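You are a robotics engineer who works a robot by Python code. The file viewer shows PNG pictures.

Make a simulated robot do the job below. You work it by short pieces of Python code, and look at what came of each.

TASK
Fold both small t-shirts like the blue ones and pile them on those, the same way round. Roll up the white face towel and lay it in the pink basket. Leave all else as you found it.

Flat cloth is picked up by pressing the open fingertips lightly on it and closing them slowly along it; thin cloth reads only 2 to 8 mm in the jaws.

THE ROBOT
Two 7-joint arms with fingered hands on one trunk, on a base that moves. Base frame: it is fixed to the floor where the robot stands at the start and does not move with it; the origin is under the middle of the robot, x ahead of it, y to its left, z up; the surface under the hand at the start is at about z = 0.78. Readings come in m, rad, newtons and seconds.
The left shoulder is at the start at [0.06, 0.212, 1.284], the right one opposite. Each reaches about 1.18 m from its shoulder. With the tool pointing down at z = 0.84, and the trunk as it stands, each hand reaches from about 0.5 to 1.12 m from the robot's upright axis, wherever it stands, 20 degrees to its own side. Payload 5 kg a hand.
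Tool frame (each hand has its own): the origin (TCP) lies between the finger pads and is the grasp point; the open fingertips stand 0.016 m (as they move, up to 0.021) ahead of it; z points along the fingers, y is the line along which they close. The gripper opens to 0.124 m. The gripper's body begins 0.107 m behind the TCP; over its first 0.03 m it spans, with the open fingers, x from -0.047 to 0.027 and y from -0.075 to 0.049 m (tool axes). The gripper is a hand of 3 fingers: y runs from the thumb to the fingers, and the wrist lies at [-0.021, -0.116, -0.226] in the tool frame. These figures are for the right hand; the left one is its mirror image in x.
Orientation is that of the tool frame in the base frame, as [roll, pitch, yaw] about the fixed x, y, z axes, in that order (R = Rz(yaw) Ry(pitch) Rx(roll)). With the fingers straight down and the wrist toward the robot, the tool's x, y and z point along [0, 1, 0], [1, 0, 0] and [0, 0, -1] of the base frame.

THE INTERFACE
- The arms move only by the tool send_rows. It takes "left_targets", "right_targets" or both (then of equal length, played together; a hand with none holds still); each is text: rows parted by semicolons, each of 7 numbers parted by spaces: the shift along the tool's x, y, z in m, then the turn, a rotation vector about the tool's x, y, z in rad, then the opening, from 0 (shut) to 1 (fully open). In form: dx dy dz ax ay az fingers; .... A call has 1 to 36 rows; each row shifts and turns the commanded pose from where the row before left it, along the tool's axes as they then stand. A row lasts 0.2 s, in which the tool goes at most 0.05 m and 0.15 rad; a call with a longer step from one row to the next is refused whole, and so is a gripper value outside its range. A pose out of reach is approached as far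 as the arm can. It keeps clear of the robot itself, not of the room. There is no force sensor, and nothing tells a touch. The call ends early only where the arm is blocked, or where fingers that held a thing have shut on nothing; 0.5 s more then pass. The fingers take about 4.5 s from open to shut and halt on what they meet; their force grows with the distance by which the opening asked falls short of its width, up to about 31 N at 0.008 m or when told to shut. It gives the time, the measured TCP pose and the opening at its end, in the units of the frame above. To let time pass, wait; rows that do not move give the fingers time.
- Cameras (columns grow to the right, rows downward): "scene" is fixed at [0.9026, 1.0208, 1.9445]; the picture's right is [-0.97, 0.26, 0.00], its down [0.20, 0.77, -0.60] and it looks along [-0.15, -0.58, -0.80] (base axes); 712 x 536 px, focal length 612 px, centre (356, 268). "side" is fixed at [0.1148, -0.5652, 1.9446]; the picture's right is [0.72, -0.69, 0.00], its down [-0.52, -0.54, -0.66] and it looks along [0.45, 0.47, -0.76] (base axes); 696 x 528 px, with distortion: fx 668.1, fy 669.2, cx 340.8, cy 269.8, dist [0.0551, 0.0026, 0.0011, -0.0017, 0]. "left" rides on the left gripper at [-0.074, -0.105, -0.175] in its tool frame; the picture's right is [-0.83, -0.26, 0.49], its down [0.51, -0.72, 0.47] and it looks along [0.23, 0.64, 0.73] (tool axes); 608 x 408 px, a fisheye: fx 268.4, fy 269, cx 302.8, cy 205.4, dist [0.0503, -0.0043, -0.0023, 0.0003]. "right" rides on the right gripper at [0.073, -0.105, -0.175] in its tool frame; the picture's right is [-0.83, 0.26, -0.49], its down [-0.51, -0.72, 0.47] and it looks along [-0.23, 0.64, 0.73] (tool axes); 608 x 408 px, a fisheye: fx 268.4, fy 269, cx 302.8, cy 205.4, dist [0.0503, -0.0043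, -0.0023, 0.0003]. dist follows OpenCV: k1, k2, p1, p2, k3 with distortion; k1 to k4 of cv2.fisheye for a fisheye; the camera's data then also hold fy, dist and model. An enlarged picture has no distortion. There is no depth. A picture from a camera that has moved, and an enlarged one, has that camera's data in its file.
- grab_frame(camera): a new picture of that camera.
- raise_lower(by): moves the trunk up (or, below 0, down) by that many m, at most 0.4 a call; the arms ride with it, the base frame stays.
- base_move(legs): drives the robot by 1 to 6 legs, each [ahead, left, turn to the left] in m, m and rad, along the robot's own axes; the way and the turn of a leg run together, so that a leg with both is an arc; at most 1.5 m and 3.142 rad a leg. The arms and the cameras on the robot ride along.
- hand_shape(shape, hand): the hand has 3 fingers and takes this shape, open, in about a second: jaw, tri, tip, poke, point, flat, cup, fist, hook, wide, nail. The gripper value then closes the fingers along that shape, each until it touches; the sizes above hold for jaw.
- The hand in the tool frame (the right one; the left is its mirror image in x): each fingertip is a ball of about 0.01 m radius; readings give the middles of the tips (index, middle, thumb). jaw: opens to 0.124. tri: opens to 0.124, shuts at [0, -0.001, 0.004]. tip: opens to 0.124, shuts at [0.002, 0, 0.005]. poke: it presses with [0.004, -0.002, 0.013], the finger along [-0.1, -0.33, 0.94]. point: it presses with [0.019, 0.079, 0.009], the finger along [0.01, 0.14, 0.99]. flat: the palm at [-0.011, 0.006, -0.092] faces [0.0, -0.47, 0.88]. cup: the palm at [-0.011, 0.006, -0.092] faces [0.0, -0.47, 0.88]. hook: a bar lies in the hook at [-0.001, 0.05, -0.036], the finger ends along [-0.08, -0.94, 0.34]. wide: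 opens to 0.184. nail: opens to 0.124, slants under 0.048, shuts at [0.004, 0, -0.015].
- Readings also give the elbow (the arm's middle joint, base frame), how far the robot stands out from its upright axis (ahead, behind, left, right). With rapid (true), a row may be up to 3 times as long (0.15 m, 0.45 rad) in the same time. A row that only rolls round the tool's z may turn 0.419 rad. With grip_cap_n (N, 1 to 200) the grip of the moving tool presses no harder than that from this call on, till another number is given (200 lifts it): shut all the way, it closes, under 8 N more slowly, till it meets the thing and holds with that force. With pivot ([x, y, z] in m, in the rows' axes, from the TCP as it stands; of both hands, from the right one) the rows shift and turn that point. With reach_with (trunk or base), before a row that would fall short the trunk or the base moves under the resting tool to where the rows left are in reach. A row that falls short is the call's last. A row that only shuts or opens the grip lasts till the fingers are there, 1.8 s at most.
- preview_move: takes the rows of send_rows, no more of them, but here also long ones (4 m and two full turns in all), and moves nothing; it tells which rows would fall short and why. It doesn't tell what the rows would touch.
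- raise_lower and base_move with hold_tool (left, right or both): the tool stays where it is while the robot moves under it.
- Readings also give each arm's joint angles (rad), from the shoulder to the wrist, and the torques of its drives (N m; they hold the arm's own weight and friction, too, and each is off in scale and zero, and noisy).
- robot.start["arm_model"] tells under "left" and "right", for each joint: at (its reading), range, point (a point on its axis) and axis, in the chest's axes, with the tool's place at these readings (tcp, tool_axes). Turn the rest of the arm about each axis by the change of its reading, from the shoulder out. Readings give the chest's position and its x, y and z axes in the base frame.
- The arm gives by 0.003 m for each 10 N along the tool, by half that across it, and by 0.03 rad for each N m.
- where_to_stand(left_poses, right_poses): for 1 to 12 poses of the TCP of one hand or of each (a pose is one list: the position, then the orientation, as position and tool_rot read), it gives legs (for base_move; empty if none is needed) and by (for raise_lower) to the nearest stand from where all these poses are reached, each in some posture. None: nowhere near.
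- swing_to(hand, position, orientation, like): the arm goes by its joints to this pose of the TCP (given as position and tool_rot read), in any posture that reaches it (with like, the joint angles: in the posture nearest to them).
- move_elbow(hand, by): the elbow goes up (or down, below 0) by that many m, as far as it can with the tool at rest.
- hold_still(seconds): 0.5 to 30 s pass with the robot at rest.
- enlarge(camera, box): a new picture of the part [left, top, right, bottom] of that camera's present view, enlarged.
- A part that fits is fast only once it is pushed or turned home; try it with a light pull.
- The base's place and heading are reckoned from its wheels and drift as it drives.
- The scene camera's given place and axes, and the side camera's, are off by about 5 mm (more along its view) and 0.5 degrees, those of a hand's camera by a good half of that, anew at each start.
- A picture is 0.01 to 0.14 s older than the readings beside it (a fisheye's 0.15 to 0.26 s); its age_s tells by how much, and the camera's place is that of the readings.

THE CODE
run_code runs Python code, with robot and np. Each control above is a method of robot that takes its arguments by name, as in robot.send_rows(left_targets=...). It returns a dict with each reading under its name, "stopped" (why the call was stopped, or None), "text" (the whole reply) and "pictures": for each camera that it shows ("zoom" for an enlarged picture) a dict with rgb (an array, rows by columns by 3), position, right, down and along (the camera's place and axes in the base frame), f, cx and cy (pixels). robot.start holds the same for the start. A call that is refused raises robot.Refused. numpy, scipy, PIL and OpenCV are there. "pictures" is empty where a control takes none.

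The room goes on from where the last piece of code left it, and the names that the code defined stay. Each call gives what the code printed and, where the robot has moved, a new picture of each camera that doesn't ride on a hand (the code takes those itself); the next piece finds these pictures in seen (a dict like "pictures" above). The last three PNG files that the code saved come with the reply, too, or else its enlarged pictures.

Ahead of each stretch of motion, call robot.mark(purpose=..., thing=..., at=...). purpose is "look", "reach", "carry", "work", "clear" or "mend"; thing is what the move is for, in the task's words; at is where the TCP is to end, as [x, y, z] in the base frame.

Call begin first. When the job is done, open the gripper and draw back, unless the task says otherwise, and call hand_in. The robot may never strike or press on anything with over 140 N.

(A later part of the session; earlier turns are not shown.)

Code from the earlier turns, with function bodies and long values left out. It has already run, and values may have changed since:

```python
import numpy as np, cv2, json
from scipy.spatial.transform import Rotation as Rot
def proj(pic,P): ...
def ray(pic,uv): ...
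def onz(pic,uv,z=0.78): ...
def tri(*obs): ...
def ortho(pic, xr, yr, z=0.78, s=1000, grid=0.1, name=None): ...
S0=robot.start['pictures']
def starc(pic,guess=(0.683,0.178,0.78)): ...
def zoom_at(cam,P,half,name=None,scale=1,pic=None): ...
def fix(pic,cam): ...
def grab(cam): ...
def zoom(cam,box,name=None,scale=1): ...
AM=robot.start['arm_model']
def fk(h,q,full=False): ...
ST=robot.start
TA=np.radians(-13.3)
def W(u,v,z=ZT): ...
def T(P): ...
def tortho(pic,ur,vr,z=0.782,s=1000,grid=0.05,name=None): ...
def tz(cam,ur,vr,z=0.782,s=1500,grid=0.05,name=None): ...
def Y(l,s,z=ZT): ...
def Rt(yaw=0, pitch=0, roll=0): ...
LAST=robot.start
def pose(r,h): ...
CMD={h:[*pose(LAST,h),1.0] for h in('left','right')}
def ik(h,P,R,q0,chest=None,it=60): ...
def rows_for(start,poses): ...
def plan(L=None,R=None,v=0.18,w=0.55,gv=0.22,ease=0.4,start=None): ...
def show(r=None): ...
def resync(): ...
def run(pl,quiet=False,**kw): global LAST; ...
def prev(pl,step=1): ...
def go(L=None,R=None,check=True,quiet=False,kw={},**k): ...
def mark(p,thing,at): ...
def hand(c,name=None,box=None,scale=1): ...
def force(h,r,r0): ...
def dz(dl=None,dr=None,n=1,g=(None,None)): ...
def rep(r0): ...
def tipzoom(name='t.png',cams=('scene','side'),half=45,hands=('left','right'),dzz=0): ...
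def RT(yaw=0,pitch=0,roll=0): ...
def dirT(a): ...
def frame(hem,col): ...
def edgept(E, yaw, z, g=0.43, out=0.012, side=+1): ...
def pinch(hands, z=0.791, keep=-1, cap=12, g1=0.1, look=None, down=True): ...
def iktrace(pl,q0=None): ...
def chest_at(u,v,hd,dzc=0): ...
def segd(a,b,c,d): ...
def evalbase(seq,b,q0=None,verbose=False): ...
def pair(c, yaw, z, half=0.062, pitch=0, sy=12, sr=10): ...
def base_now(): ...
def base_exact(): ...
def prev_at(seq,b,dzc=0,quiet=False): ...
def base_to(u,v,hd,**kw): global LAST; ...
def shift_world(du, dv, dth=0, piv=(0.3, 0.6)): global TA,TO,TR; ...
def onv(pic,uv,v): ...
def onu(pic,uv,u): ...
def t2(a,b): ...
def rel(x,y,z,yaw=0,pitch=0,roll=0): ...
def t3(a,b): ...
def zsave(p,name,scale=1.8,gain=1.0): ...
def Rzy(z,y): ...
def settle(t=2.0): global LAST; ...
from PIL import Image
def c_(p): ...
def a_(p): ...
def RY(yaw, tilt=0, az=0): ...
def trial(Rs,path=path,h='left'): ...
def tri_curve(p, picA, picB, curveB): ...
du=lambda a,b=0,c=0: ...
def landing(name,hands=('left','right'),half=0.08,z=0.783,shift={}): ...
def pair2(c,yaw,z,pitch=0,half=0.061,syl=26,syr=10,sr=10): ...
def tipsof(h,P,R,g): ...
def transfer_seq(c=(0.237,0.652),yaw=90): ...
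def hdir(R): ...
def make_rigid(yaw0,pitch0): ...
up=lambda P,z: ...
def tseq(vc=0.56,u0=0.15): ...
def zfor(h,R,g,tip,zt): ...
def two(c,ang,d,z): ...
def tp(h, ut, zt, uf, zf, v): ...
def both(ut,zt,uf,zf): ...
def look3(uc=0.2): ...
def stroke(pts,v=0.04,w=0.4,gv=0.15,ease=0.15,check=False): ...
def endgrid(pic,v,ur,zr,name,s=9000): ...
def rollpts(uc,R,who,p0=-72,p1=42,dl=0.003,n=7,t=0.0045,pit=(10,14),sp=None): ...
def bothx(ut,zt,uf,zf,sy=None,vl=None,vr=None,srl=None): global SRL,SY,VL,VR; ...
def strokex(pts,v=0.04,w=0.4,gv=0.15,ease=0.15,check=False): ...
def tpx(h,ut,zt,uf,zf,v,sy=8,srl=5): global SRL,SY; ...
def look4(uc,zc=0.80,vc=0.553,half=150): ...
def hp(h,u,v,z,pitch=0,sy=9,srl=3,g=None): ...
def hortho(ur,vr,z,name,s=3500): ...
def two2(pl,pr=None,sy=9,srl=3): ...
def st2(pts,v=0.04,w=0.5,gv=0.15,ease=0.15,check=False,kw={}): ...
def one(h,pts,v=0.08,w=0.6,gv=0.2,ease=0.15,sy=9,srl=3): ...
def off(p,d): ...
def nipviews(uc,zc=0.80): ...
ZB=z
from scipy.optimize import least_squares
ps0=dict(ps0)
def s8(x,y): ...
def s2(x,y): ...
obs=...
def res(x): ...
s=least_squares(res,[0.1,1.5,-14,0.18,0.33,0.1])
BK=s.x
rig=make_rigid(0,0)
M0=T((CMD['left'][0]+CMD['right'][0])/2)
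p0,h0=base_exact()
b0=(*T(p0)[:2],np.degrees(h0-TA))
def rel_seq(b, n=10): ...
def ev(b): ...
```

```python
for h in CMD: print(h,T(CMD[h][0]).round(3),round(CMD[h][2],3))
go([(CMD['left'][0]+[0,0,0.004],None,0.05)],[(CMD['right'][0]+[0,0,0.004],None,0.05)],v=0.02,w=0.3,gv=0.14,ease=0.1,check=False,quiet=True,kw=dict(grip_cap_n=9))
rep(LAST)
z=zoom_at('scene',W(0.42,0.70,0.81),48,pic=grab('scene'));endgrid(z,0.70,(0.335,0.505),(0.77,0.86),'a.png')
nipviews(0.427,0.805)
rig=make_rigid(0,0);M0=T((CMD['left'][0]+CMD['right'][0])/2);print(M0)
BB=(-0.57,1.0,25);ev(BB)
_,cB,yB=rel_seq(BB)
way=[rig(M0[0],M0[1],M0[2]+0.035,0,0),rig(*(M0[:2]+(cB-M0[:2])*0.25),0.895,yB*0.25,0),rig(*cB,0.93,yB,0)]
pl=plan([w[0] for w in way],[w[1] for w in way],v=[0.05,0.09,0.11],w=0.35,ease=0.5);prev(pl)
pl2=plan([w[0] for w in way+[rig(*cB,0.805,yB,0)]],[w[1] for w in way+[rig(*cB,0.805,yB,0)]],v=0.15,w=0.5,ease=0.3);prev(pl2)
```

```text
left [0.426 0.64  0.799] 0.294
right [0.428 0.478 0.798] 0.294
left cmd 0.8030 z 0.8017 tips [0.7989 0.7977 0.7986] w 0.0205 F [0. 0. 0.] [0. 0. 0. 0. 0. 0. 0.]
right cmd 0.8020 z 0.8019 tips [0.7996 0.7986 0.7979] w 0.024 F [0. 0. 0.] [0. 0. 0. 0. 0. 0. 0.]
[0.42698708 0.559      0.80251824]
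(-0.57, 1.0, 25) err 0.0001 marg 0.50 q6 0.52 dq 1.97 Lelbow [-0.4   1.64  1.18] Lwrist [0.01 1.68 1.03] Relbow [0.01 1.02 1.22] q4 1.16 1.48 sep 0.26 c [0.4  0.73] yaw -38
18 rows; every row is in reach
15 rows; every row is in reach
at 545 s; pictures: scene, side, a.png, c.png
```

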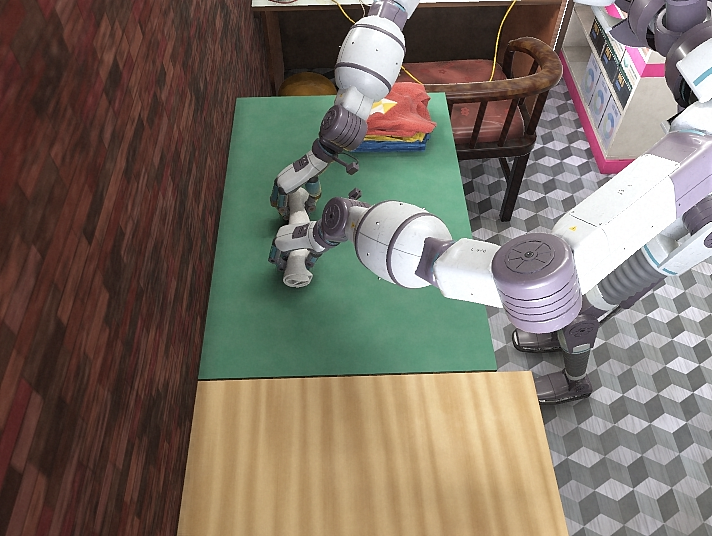

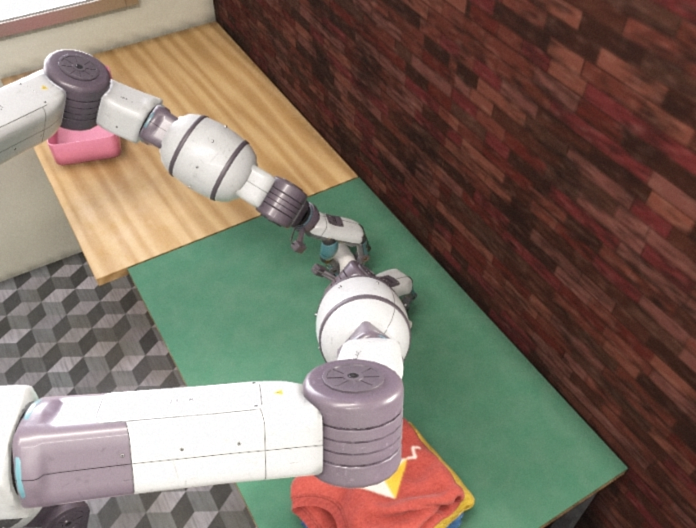

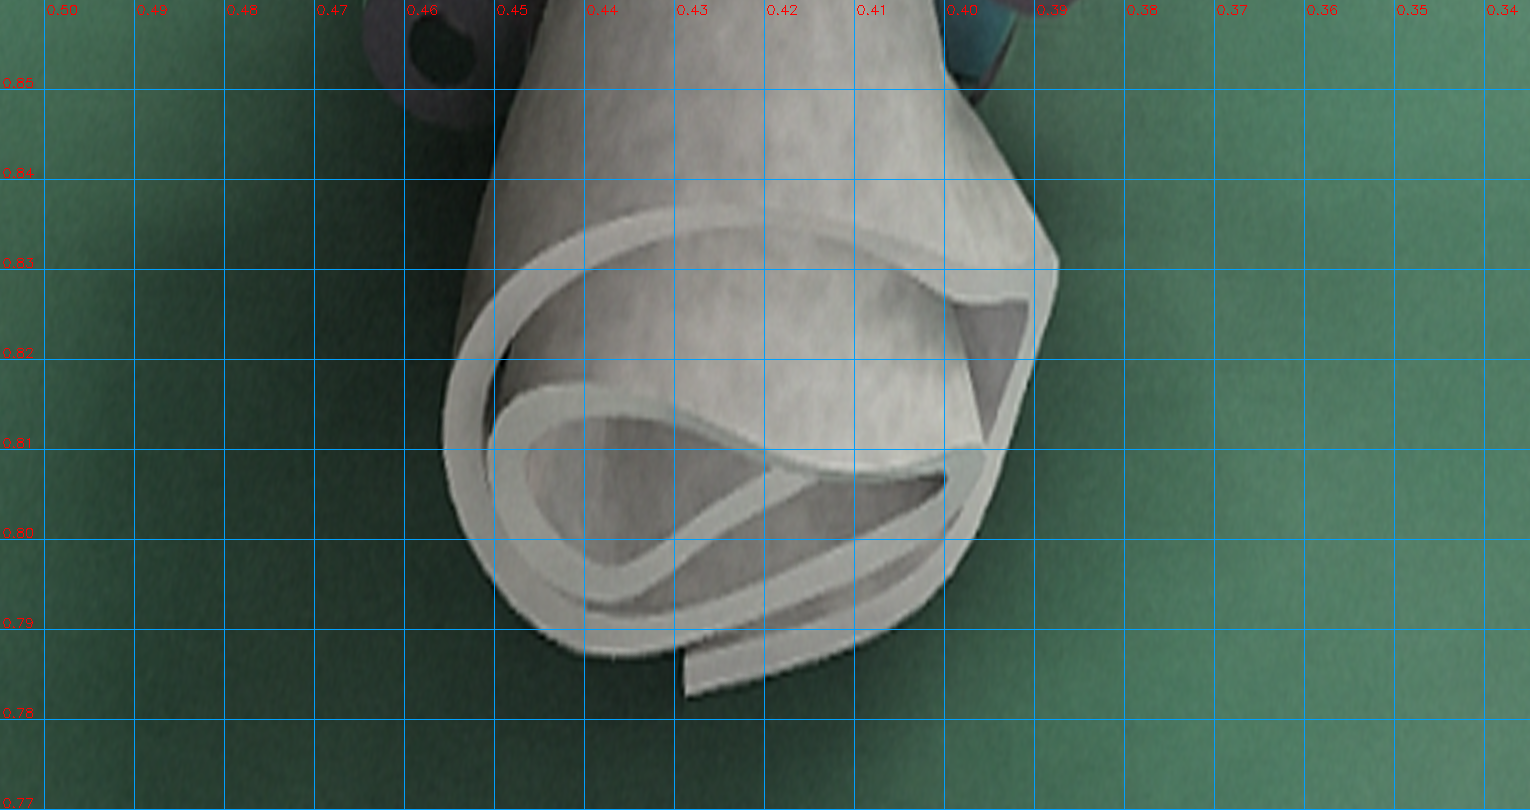

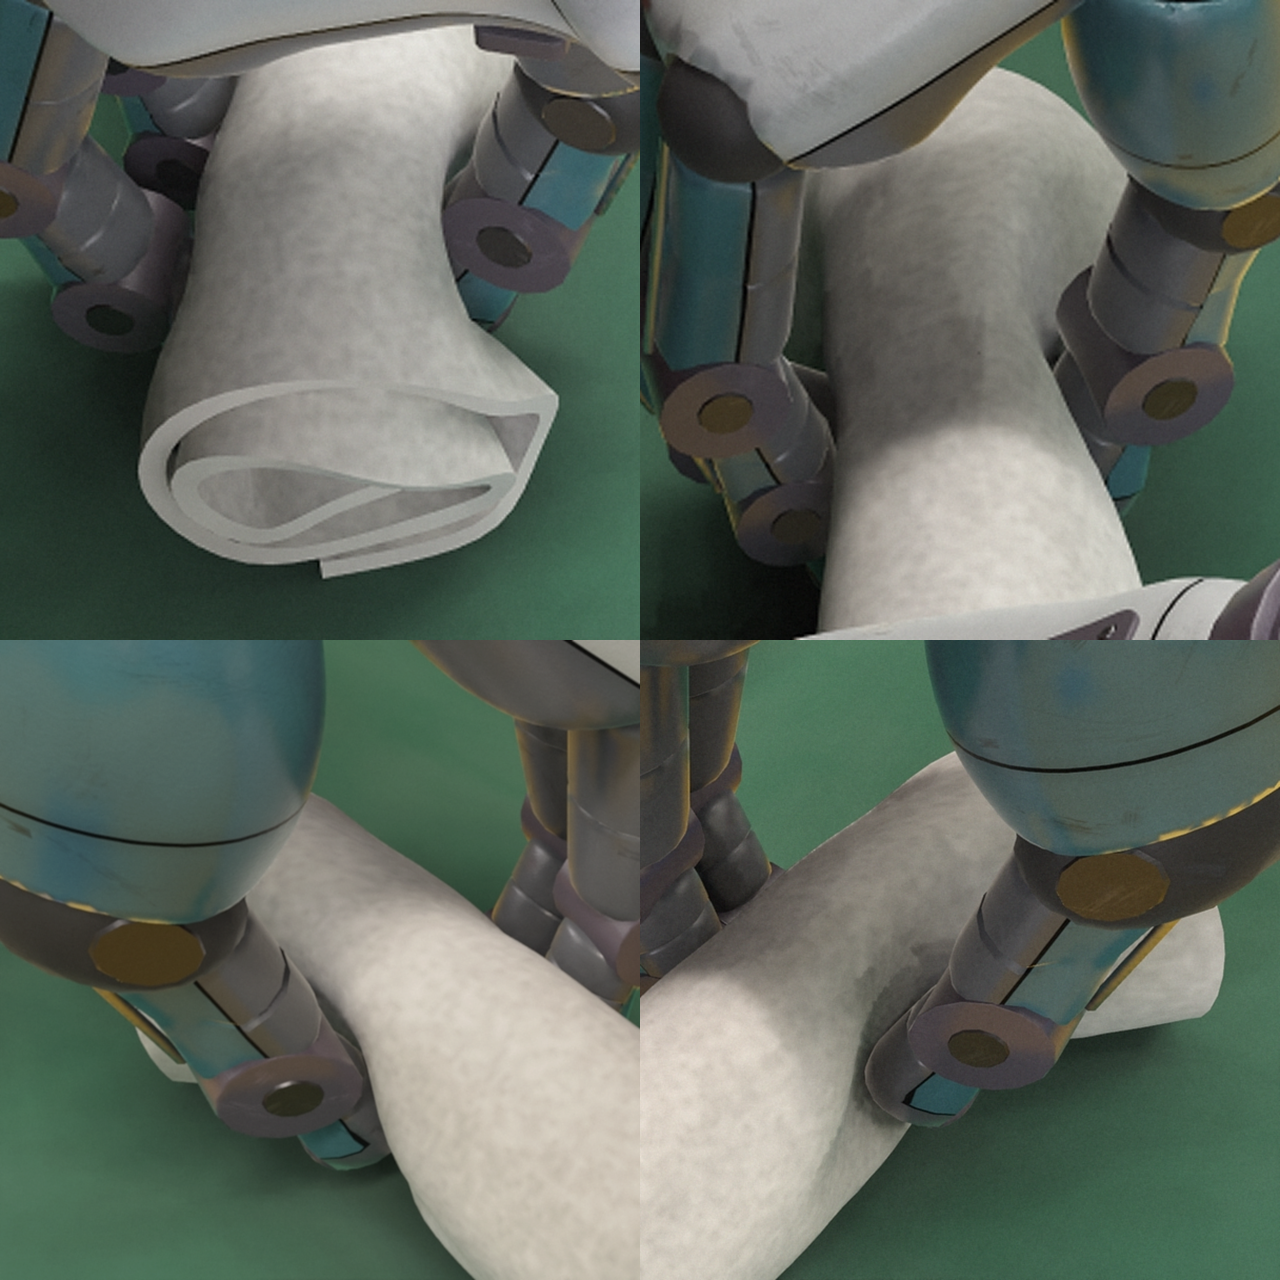

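```python
mark('carry','the rolled white face towel to the pink basket',W(BK[0],BK[1],0.93))
pl=plan([w[0] for w in way],[w[1] for w in way],v=[0.05,0.08,0.09],w=0.25,ease=0.5)
if prev(pl): run(pl)
rep(LAST)
for h in CMD: print(h,'elbow',T(np.array(LAST[h+'_elbow'])).round(3),LAST[h+'_joint angles'])
print(LAST['stands out'])
z=zoom_at('scene',W(*cB,0.92),90,pic=grab('scene'));zsave(z,'a.png',1.8)
Image.fromarray(np.hstack([grab('left')['rgb'],grab('right')['rgb']])).resize((1824,612),Image.LANCZOS).save('b.png')
z=zoom_at('side',W(*cB,0.92),90,pic=grab('side'));zsave(z,'c.png',1.8)
```

```text
21 rows; every row is in reach
left T [0.4517 0.7951 0.9294] err [ 1.7 -1.4 -1.1] rot 0.003 w 0.0181 tipz [0.927  0.9254 0.926 ] q [1.87, 0.81, -1.71, 1.28, 2.03, -0.77, -0.65]
right T [0.3528 0.6652 0.9293] err [ 0.3 -1.7 -0.2] rot 0.004 w 0.0211 tipz [0.9264 0.9242 0.9257] q [2.02, 0.15, -1.92, 1.6, 0.94, -1.49, 2.11]
t 549.7 stopped None
left cmd 0.9305 z 0.9294 tips [0.927  0.9254 0.926 ] w 0.0181 F [0. 0. 0.] [0. 0. 0. 0. 0. 0. 0.]
right cmd 0.9295 z 0.9293 tips [0.9264 0.9242 0.9257] w 0.0211 F [0. 0. 0.] [0. 0. 0. 0. 0. 0. 0.]
left elbow [-0.013  1.058  1.245] [1.871, 0.812, -1.714, 1.278, 2.03, -0.766, -0.648]
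right elbow [0.149 0.281 1.295] [2.016, 0.15, -1.922, 1.597, 0.942, -1.494, 2.107]
[0.93, 0.26, 0.62, 0.33]
at 551 s; pictures: scene, side, a.png, b.png, c.png
```

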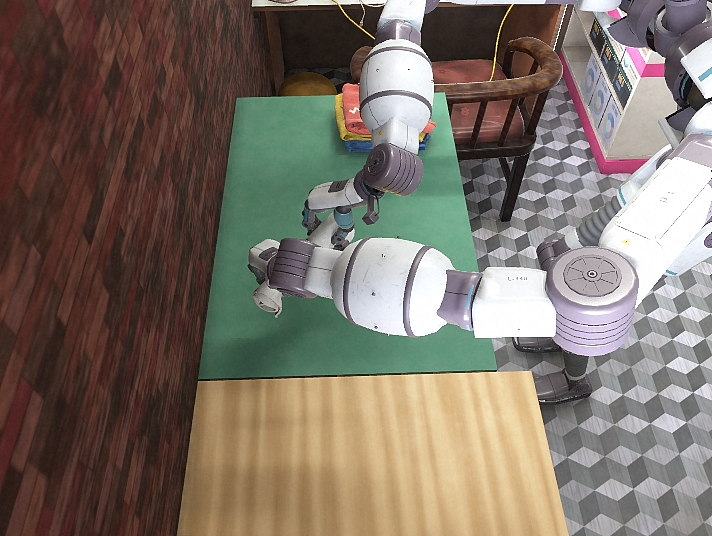

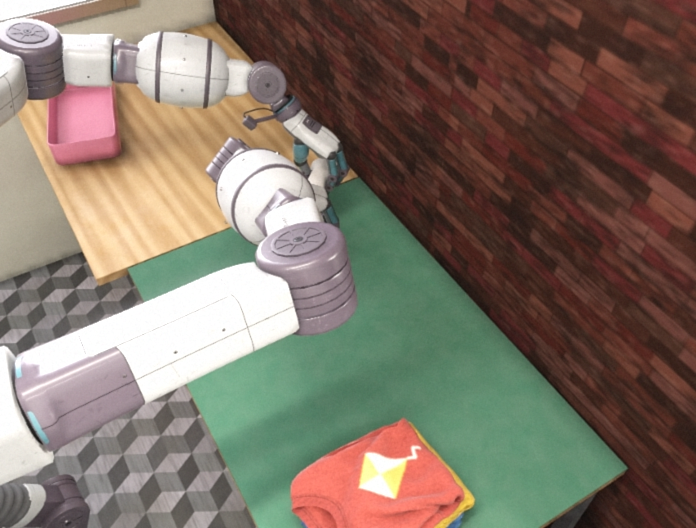

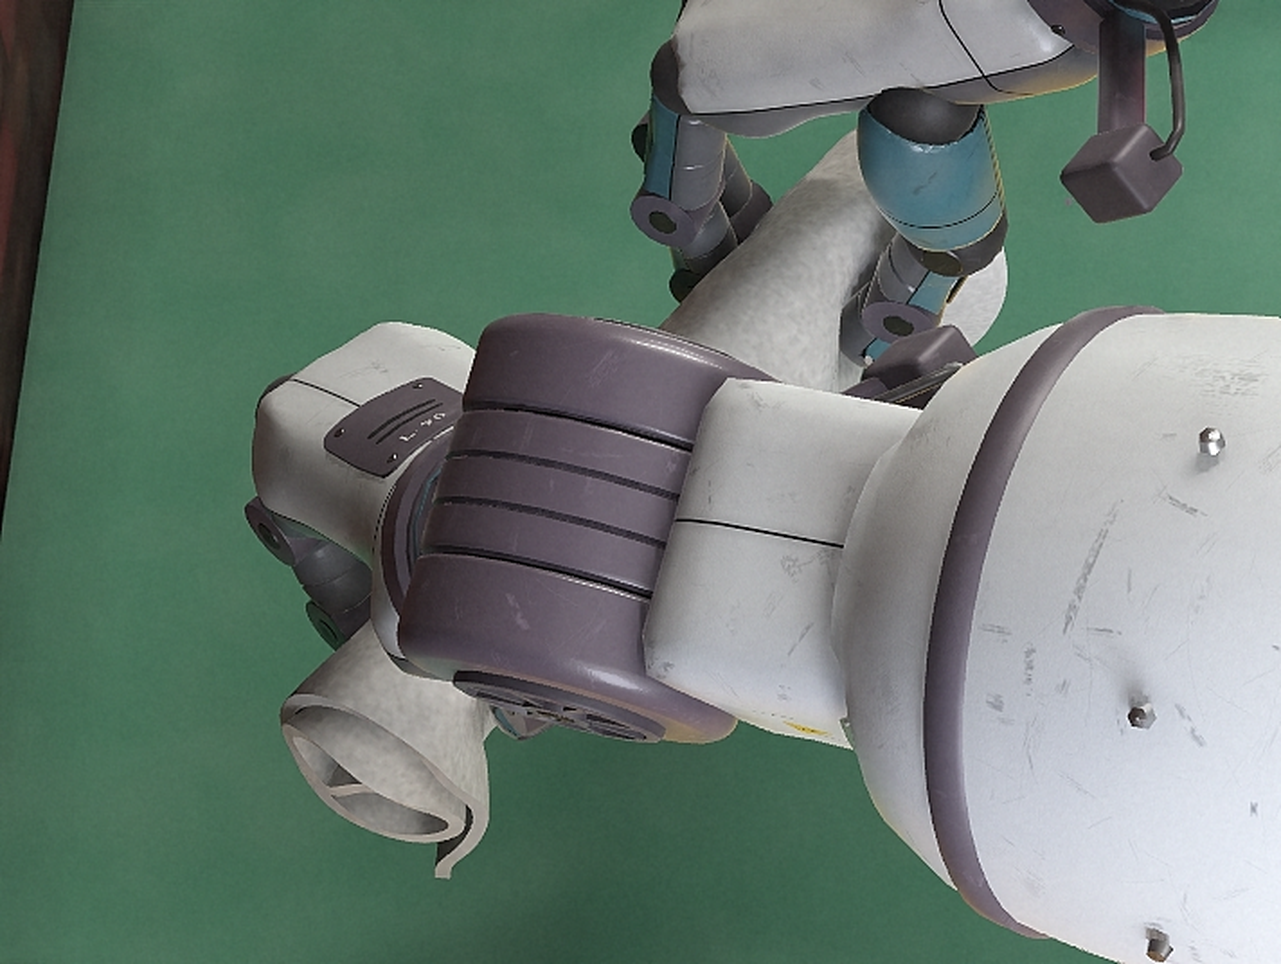

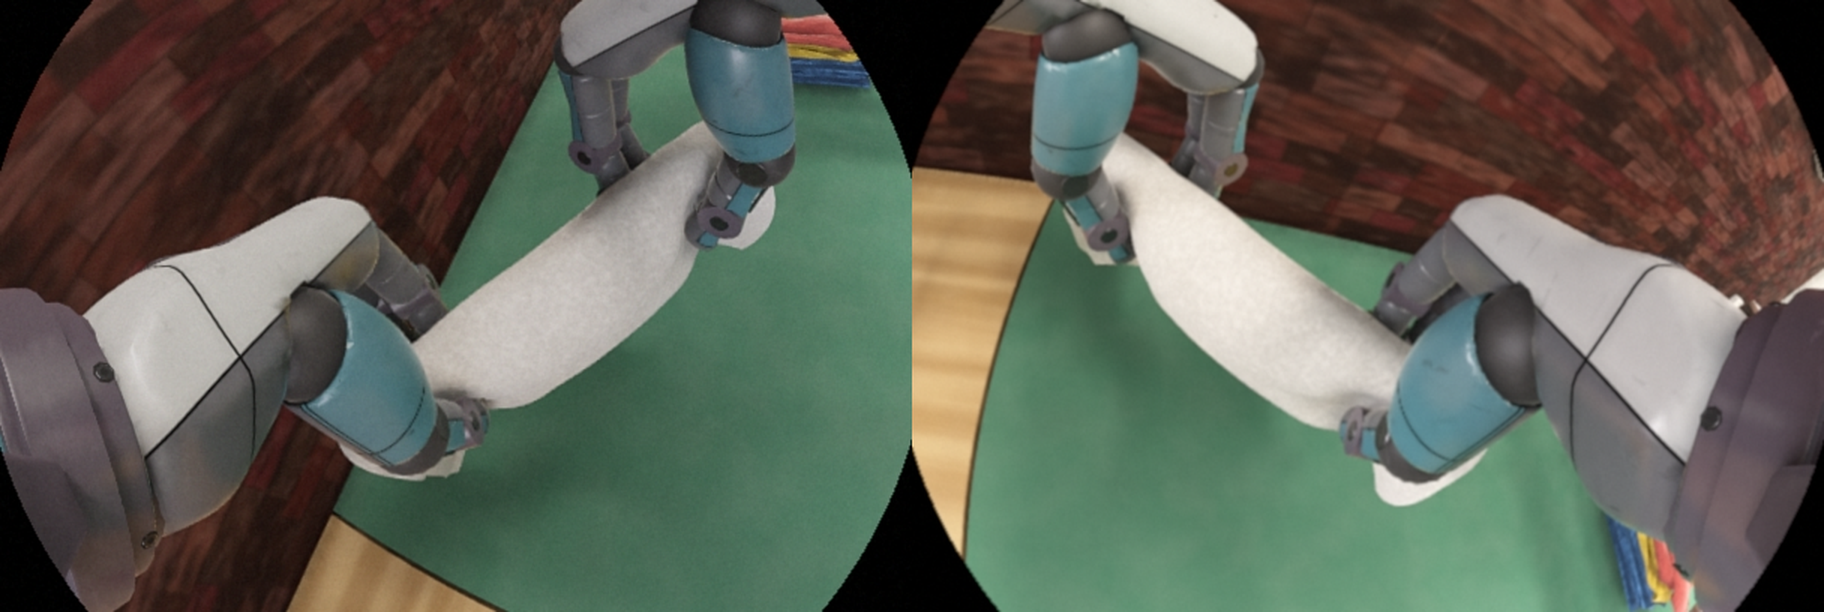

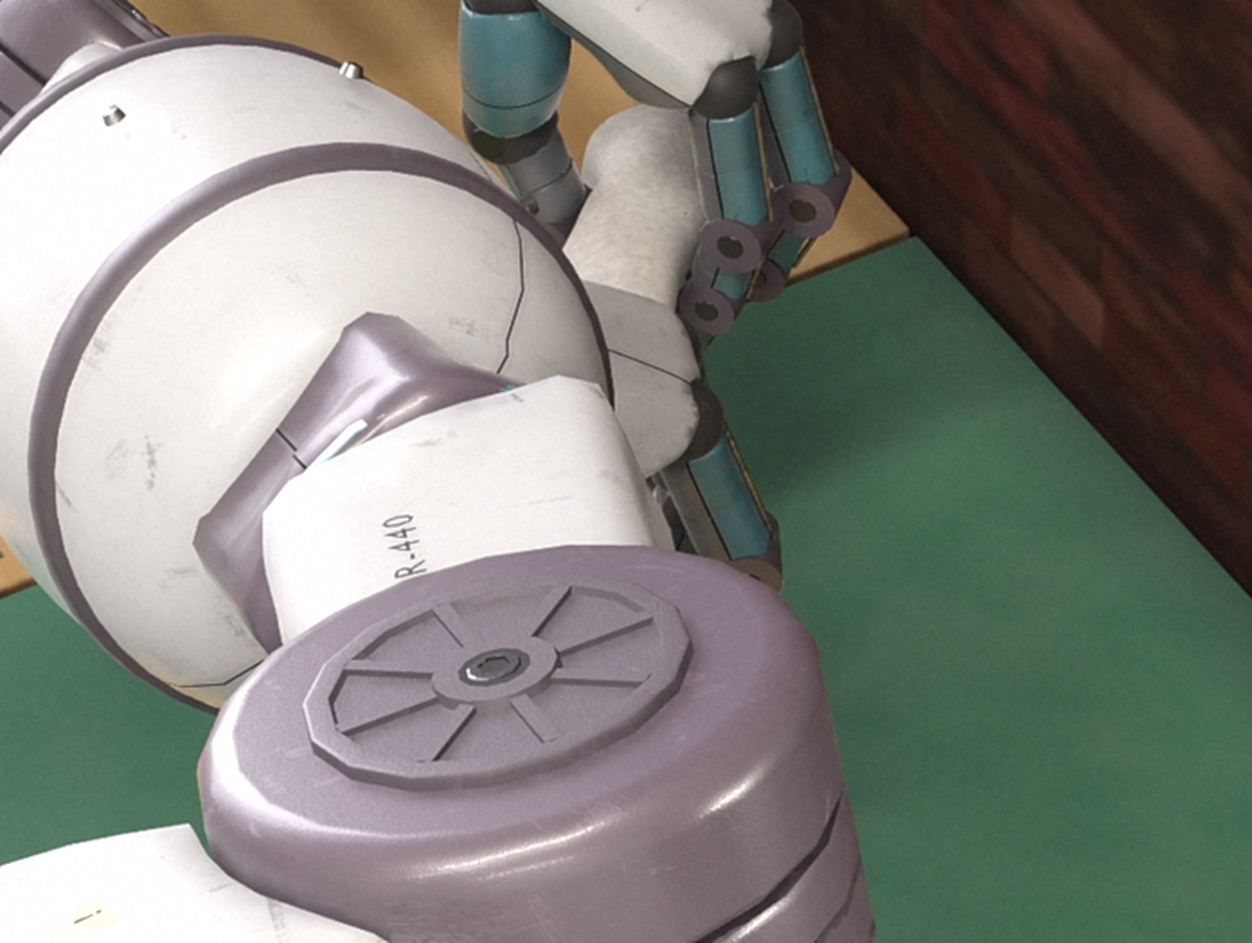

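```python
ZR_scene=zoom_at('scene',W(cB[0]+0.085,cB[1]+0.11,0.915),30,pic=grab('scene'))
mark('carry','the rolled white face towel to the pink basket',W(BK[0],BK[1],0.93))
base_to(*BB)
rep(LAST)
for h in CMD: print(h,'elbow',T(np.array(LAST[h+'_elbow'])).round(3))
zsave(ZR_scene,'a.png',1.4)
Image.fromarray(np.hstack([grab('left')['rgb'],grab('right')['rgb']])).resize((1824,612),Image.LANCZOS).save('b.png')
z=zoom_at('side',W(BK[0],BK[1],0.88),90,pic=grab('side'));zsave(z,'c.png',1.8)
```

```text
base T [-0.569  0.996] hd 25.7 [-0.0729, 0.7118, 0.218] None
left T [0.1021 1.5952 0.9296] err [0. 0. 0.] rot 0.000 w 0.0181 tipz [0.9272 0.9256 0.9272] q [1.87, 0.81, -1.71, 1.28, 2.03, -0.77, -0.65]
right T [0.0619 1.4372 0.9295] err [0. 0. 0.] rot 0.000 w 0.0213 tipz [0.9266 0.9258 0.9265] q [2.02, 0.15, -1.92, 1.6, 0.94, -1.49, 2.11]
t 560.0 stopped None
left cmd 0.9296 z 0.9296 tips [0.9272 0.9256 0.9272] w 0.0181 F [0. 0. 0.] [0. 0. 0. 0. 0. 0. 0.]
right cmd 0.9295 z 0.9295 tips [0.9266 0.9258 0.9265] w 0.0213 F [0. 0. 0.] [0. 0. 0. 0. 0. 0. 0.]
left elbow [-0.428  1.656  1.246]
right elbow [0.025 1.003 1.295]
at 561 s; pictures: scene, side, a.png, b.png, c.png
```

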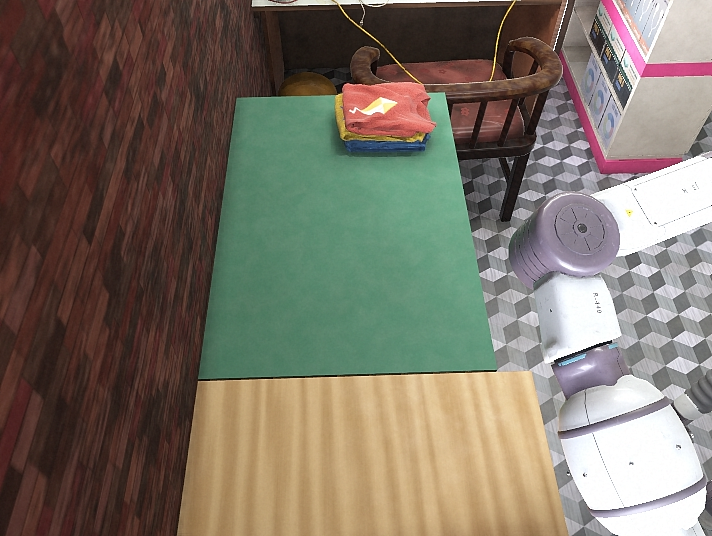

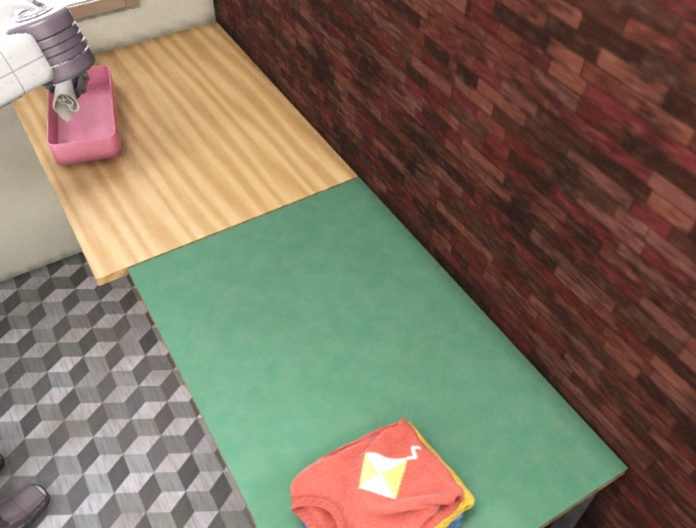

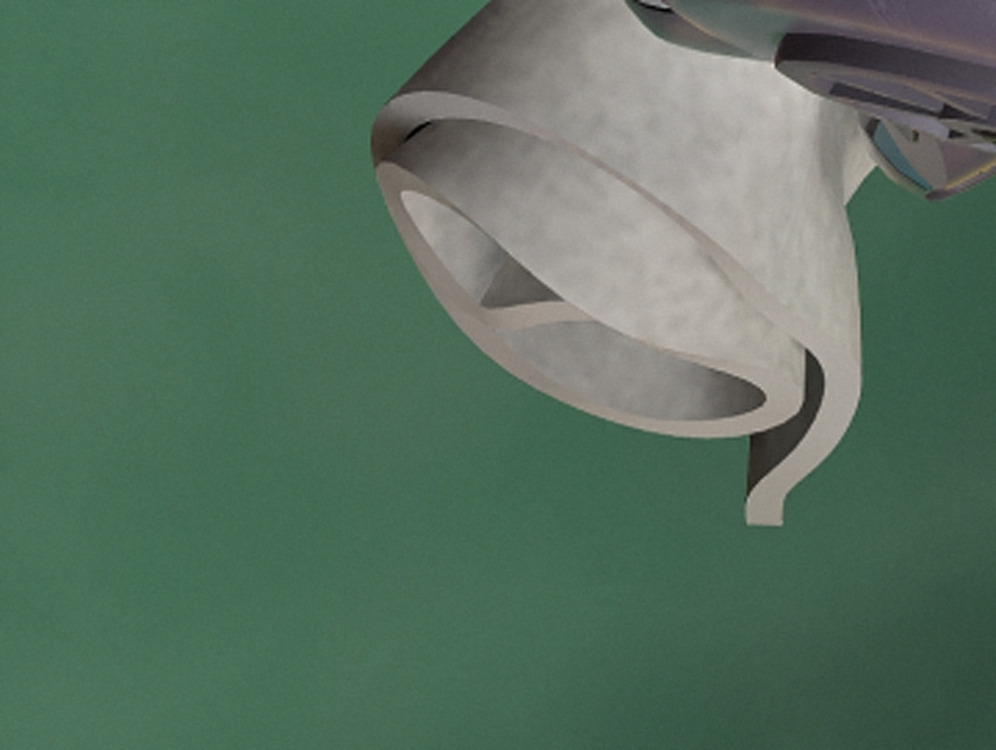

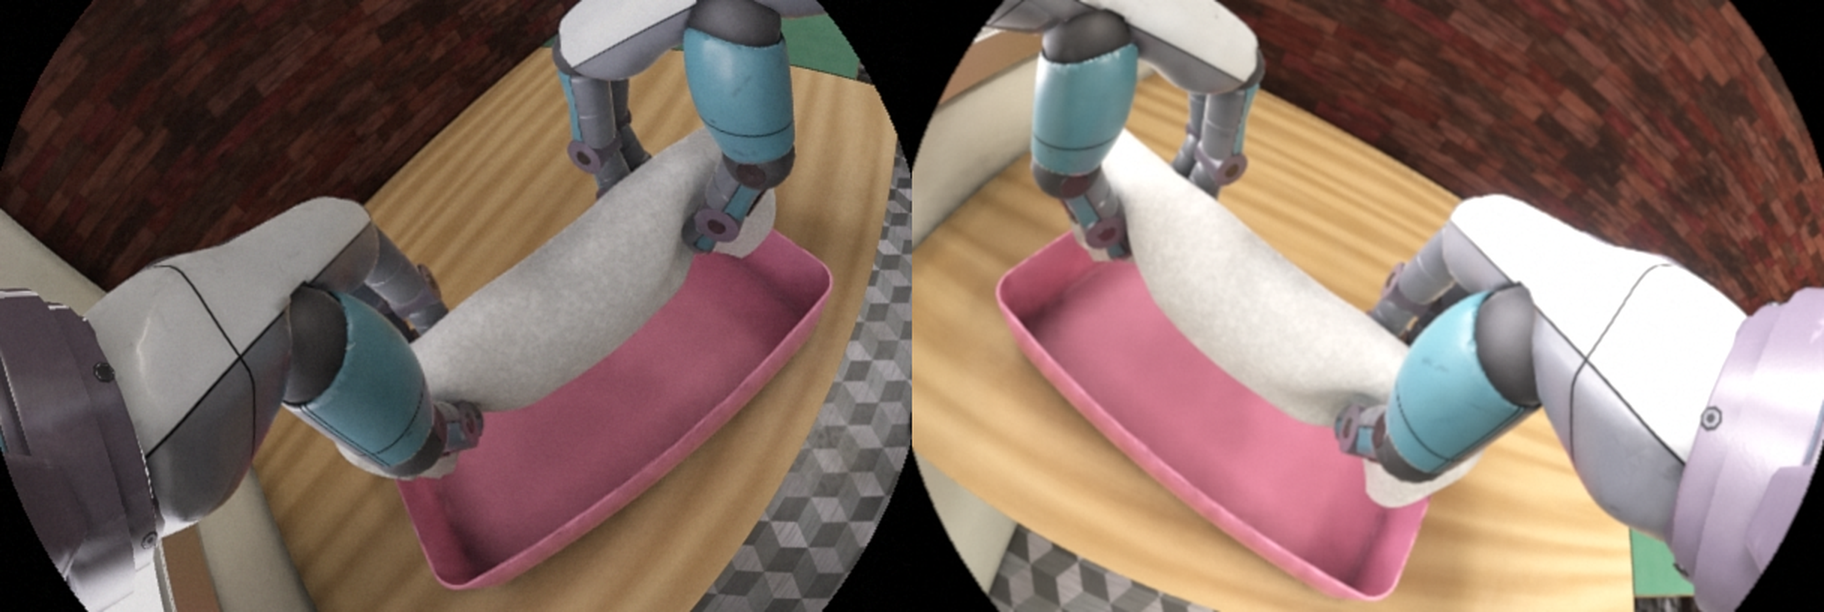

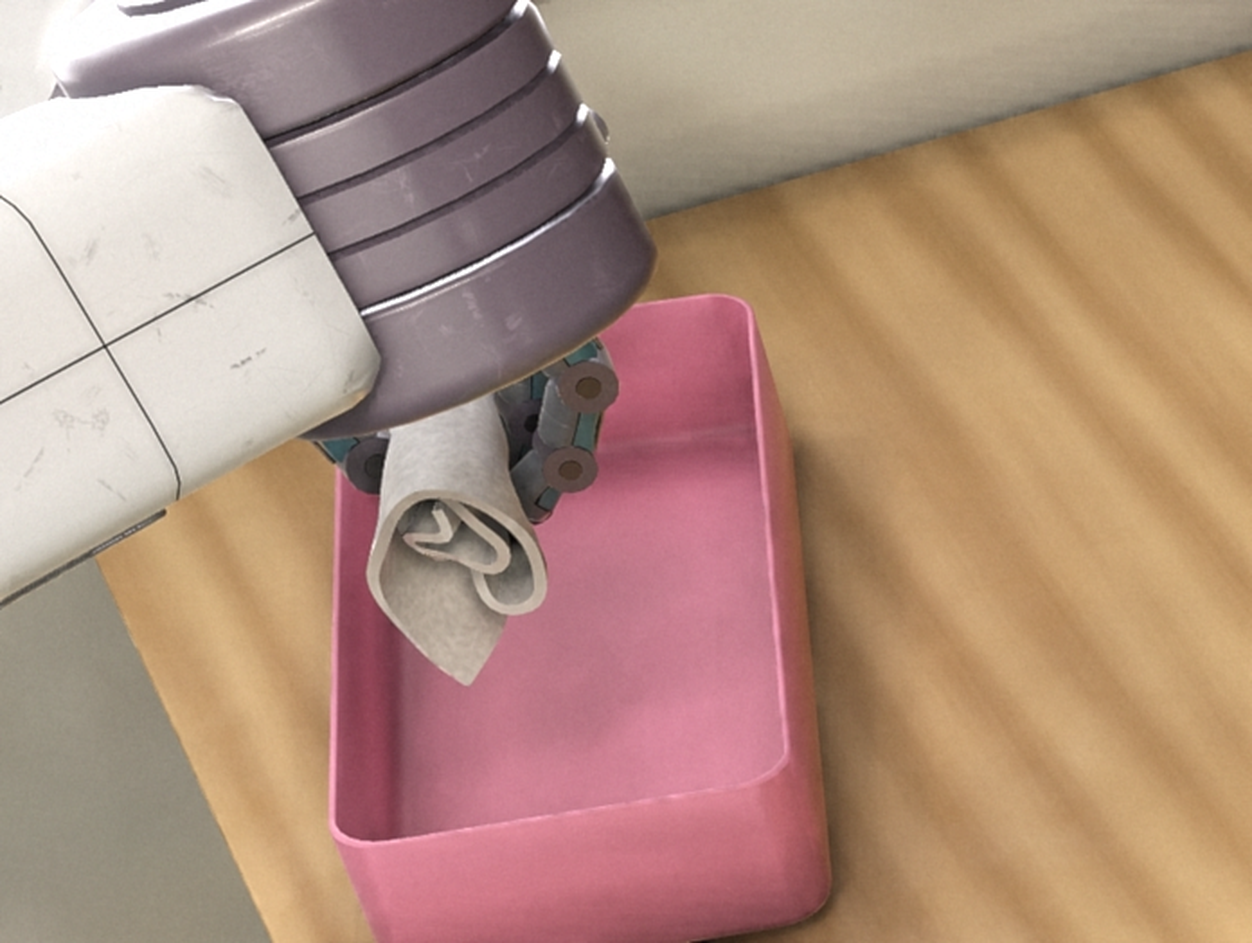

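```python
def B(a,b,z,bk=None):
    bk=BK if bk is None else bk
    c,s=np.cos(np.radians(bk[2])),np.sin(np.radians(bk[2]));return W(bk[0]+c*a-s*b,bk[1]+s*a+c*b,z)
def toB(P,bk=None):
    bk=BK if bk is None else bk
    t=T(P);c,s=np.cos(np.radians(bk[2])),np.sin(np.radians(bk[2]));d=t[:2]-bk[:2];return np.array([c*d[0]+s*d[1],-s*d[0]+c*d[1],t[2]])
def bortho(pic,z,ar=(-0.13,0.11),br=(-0.22,0.22),s=3000,box=True):
    A,Bv=np.meshgrid(np.arange(ar[1],ar[0],-1/s),np.arange(br[1],br[0],-1/s),indexing='ij')
    o=B(0,0,z);ea=B(1,0,z)-o;eb=B(0,1,z)-o
    m=proj(pic,o+A[...,None]*ea+Bv[...,None]*eb).astype(np.float32);im=cv2.remap(pic['rgb'],m[...,0],m[...,1],cv2.INTER_CUBIC)
    f=lambda a,b:(int((br[1]-b)*s),int((ar[1]-a)*s))
    ov=im.copy()
    for a in np.arange(-0.2,0.2,0.02):
        cv2.line(ov,f(a,br[0]),f(a,br[1]),(0,255,255),1);cv2.putText(im,'%.2f'%a,(2,f(a,0)[1]-2),0,0.45,(0,0,255),1)
    for b in np.arange(-0.24,0.24,0.02):
        cv2.line(ov,f(ar[0],b),f(ar[1],b),(0,255,255),1);cv2.putText(im,'%.2f'%b,(f(0,b)[0]+2,14),0,0.45,(0,0,255),1)
    im=cv2.addWeighted(im,0.75,ov,0.25,0)
    if box: cv2.rectangle(im,f(BK[3]/2,BK[4]/2),f(-BK[3]/2,-BK[4]/2),(0,255,0),1)
    return im
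PL,PR=grab('left'),grab('right')
Image.fromarray(np.vstack([bortho(PL,0.845),bortho(PR,0.845)])).save('a.png')
Image.fromarray(np.vstack([bortho(PL,0.782),bortho(PR,0.782)])).save('b.png')
ZS=zoom_at('side',W(BK[0],BK[1],0.85),75,pic=grab('side'))
im=np.array(Image.fromarray(ZS['rgb']).resize((ZS['rgb'].shape[1]*2,ZS['rgb'].shape[0]*2),Image.LANCZOS))
for h in CMD:
    P,R=pose(LAST,h)
    for t in P+np.array(LAST[h+'_fingertips'])@R.T:
        print(h,toB(t).round(3));uv=proj(ZS,t)*2+0.5;cv2.circle(im,(int(uv[0]),int(uv[1])),int(2*ZS['f']*0.01/np.linalg.norm(t-ZS['position'])),(0,255,0),1)
Image.fromarray(im).save('c.png')
```

```text
left [0.009 0.071 0.927]
left [0.014 0.095 0.926]
left [-0.021  0.086  0.927]
right [ 0.013 -0.068  0.927]
right [ 0.018 -0.091  0.926]
right [-0.021 -0.083  0.926]
at 562 s; pictures: a.png, b.png, c.png
```

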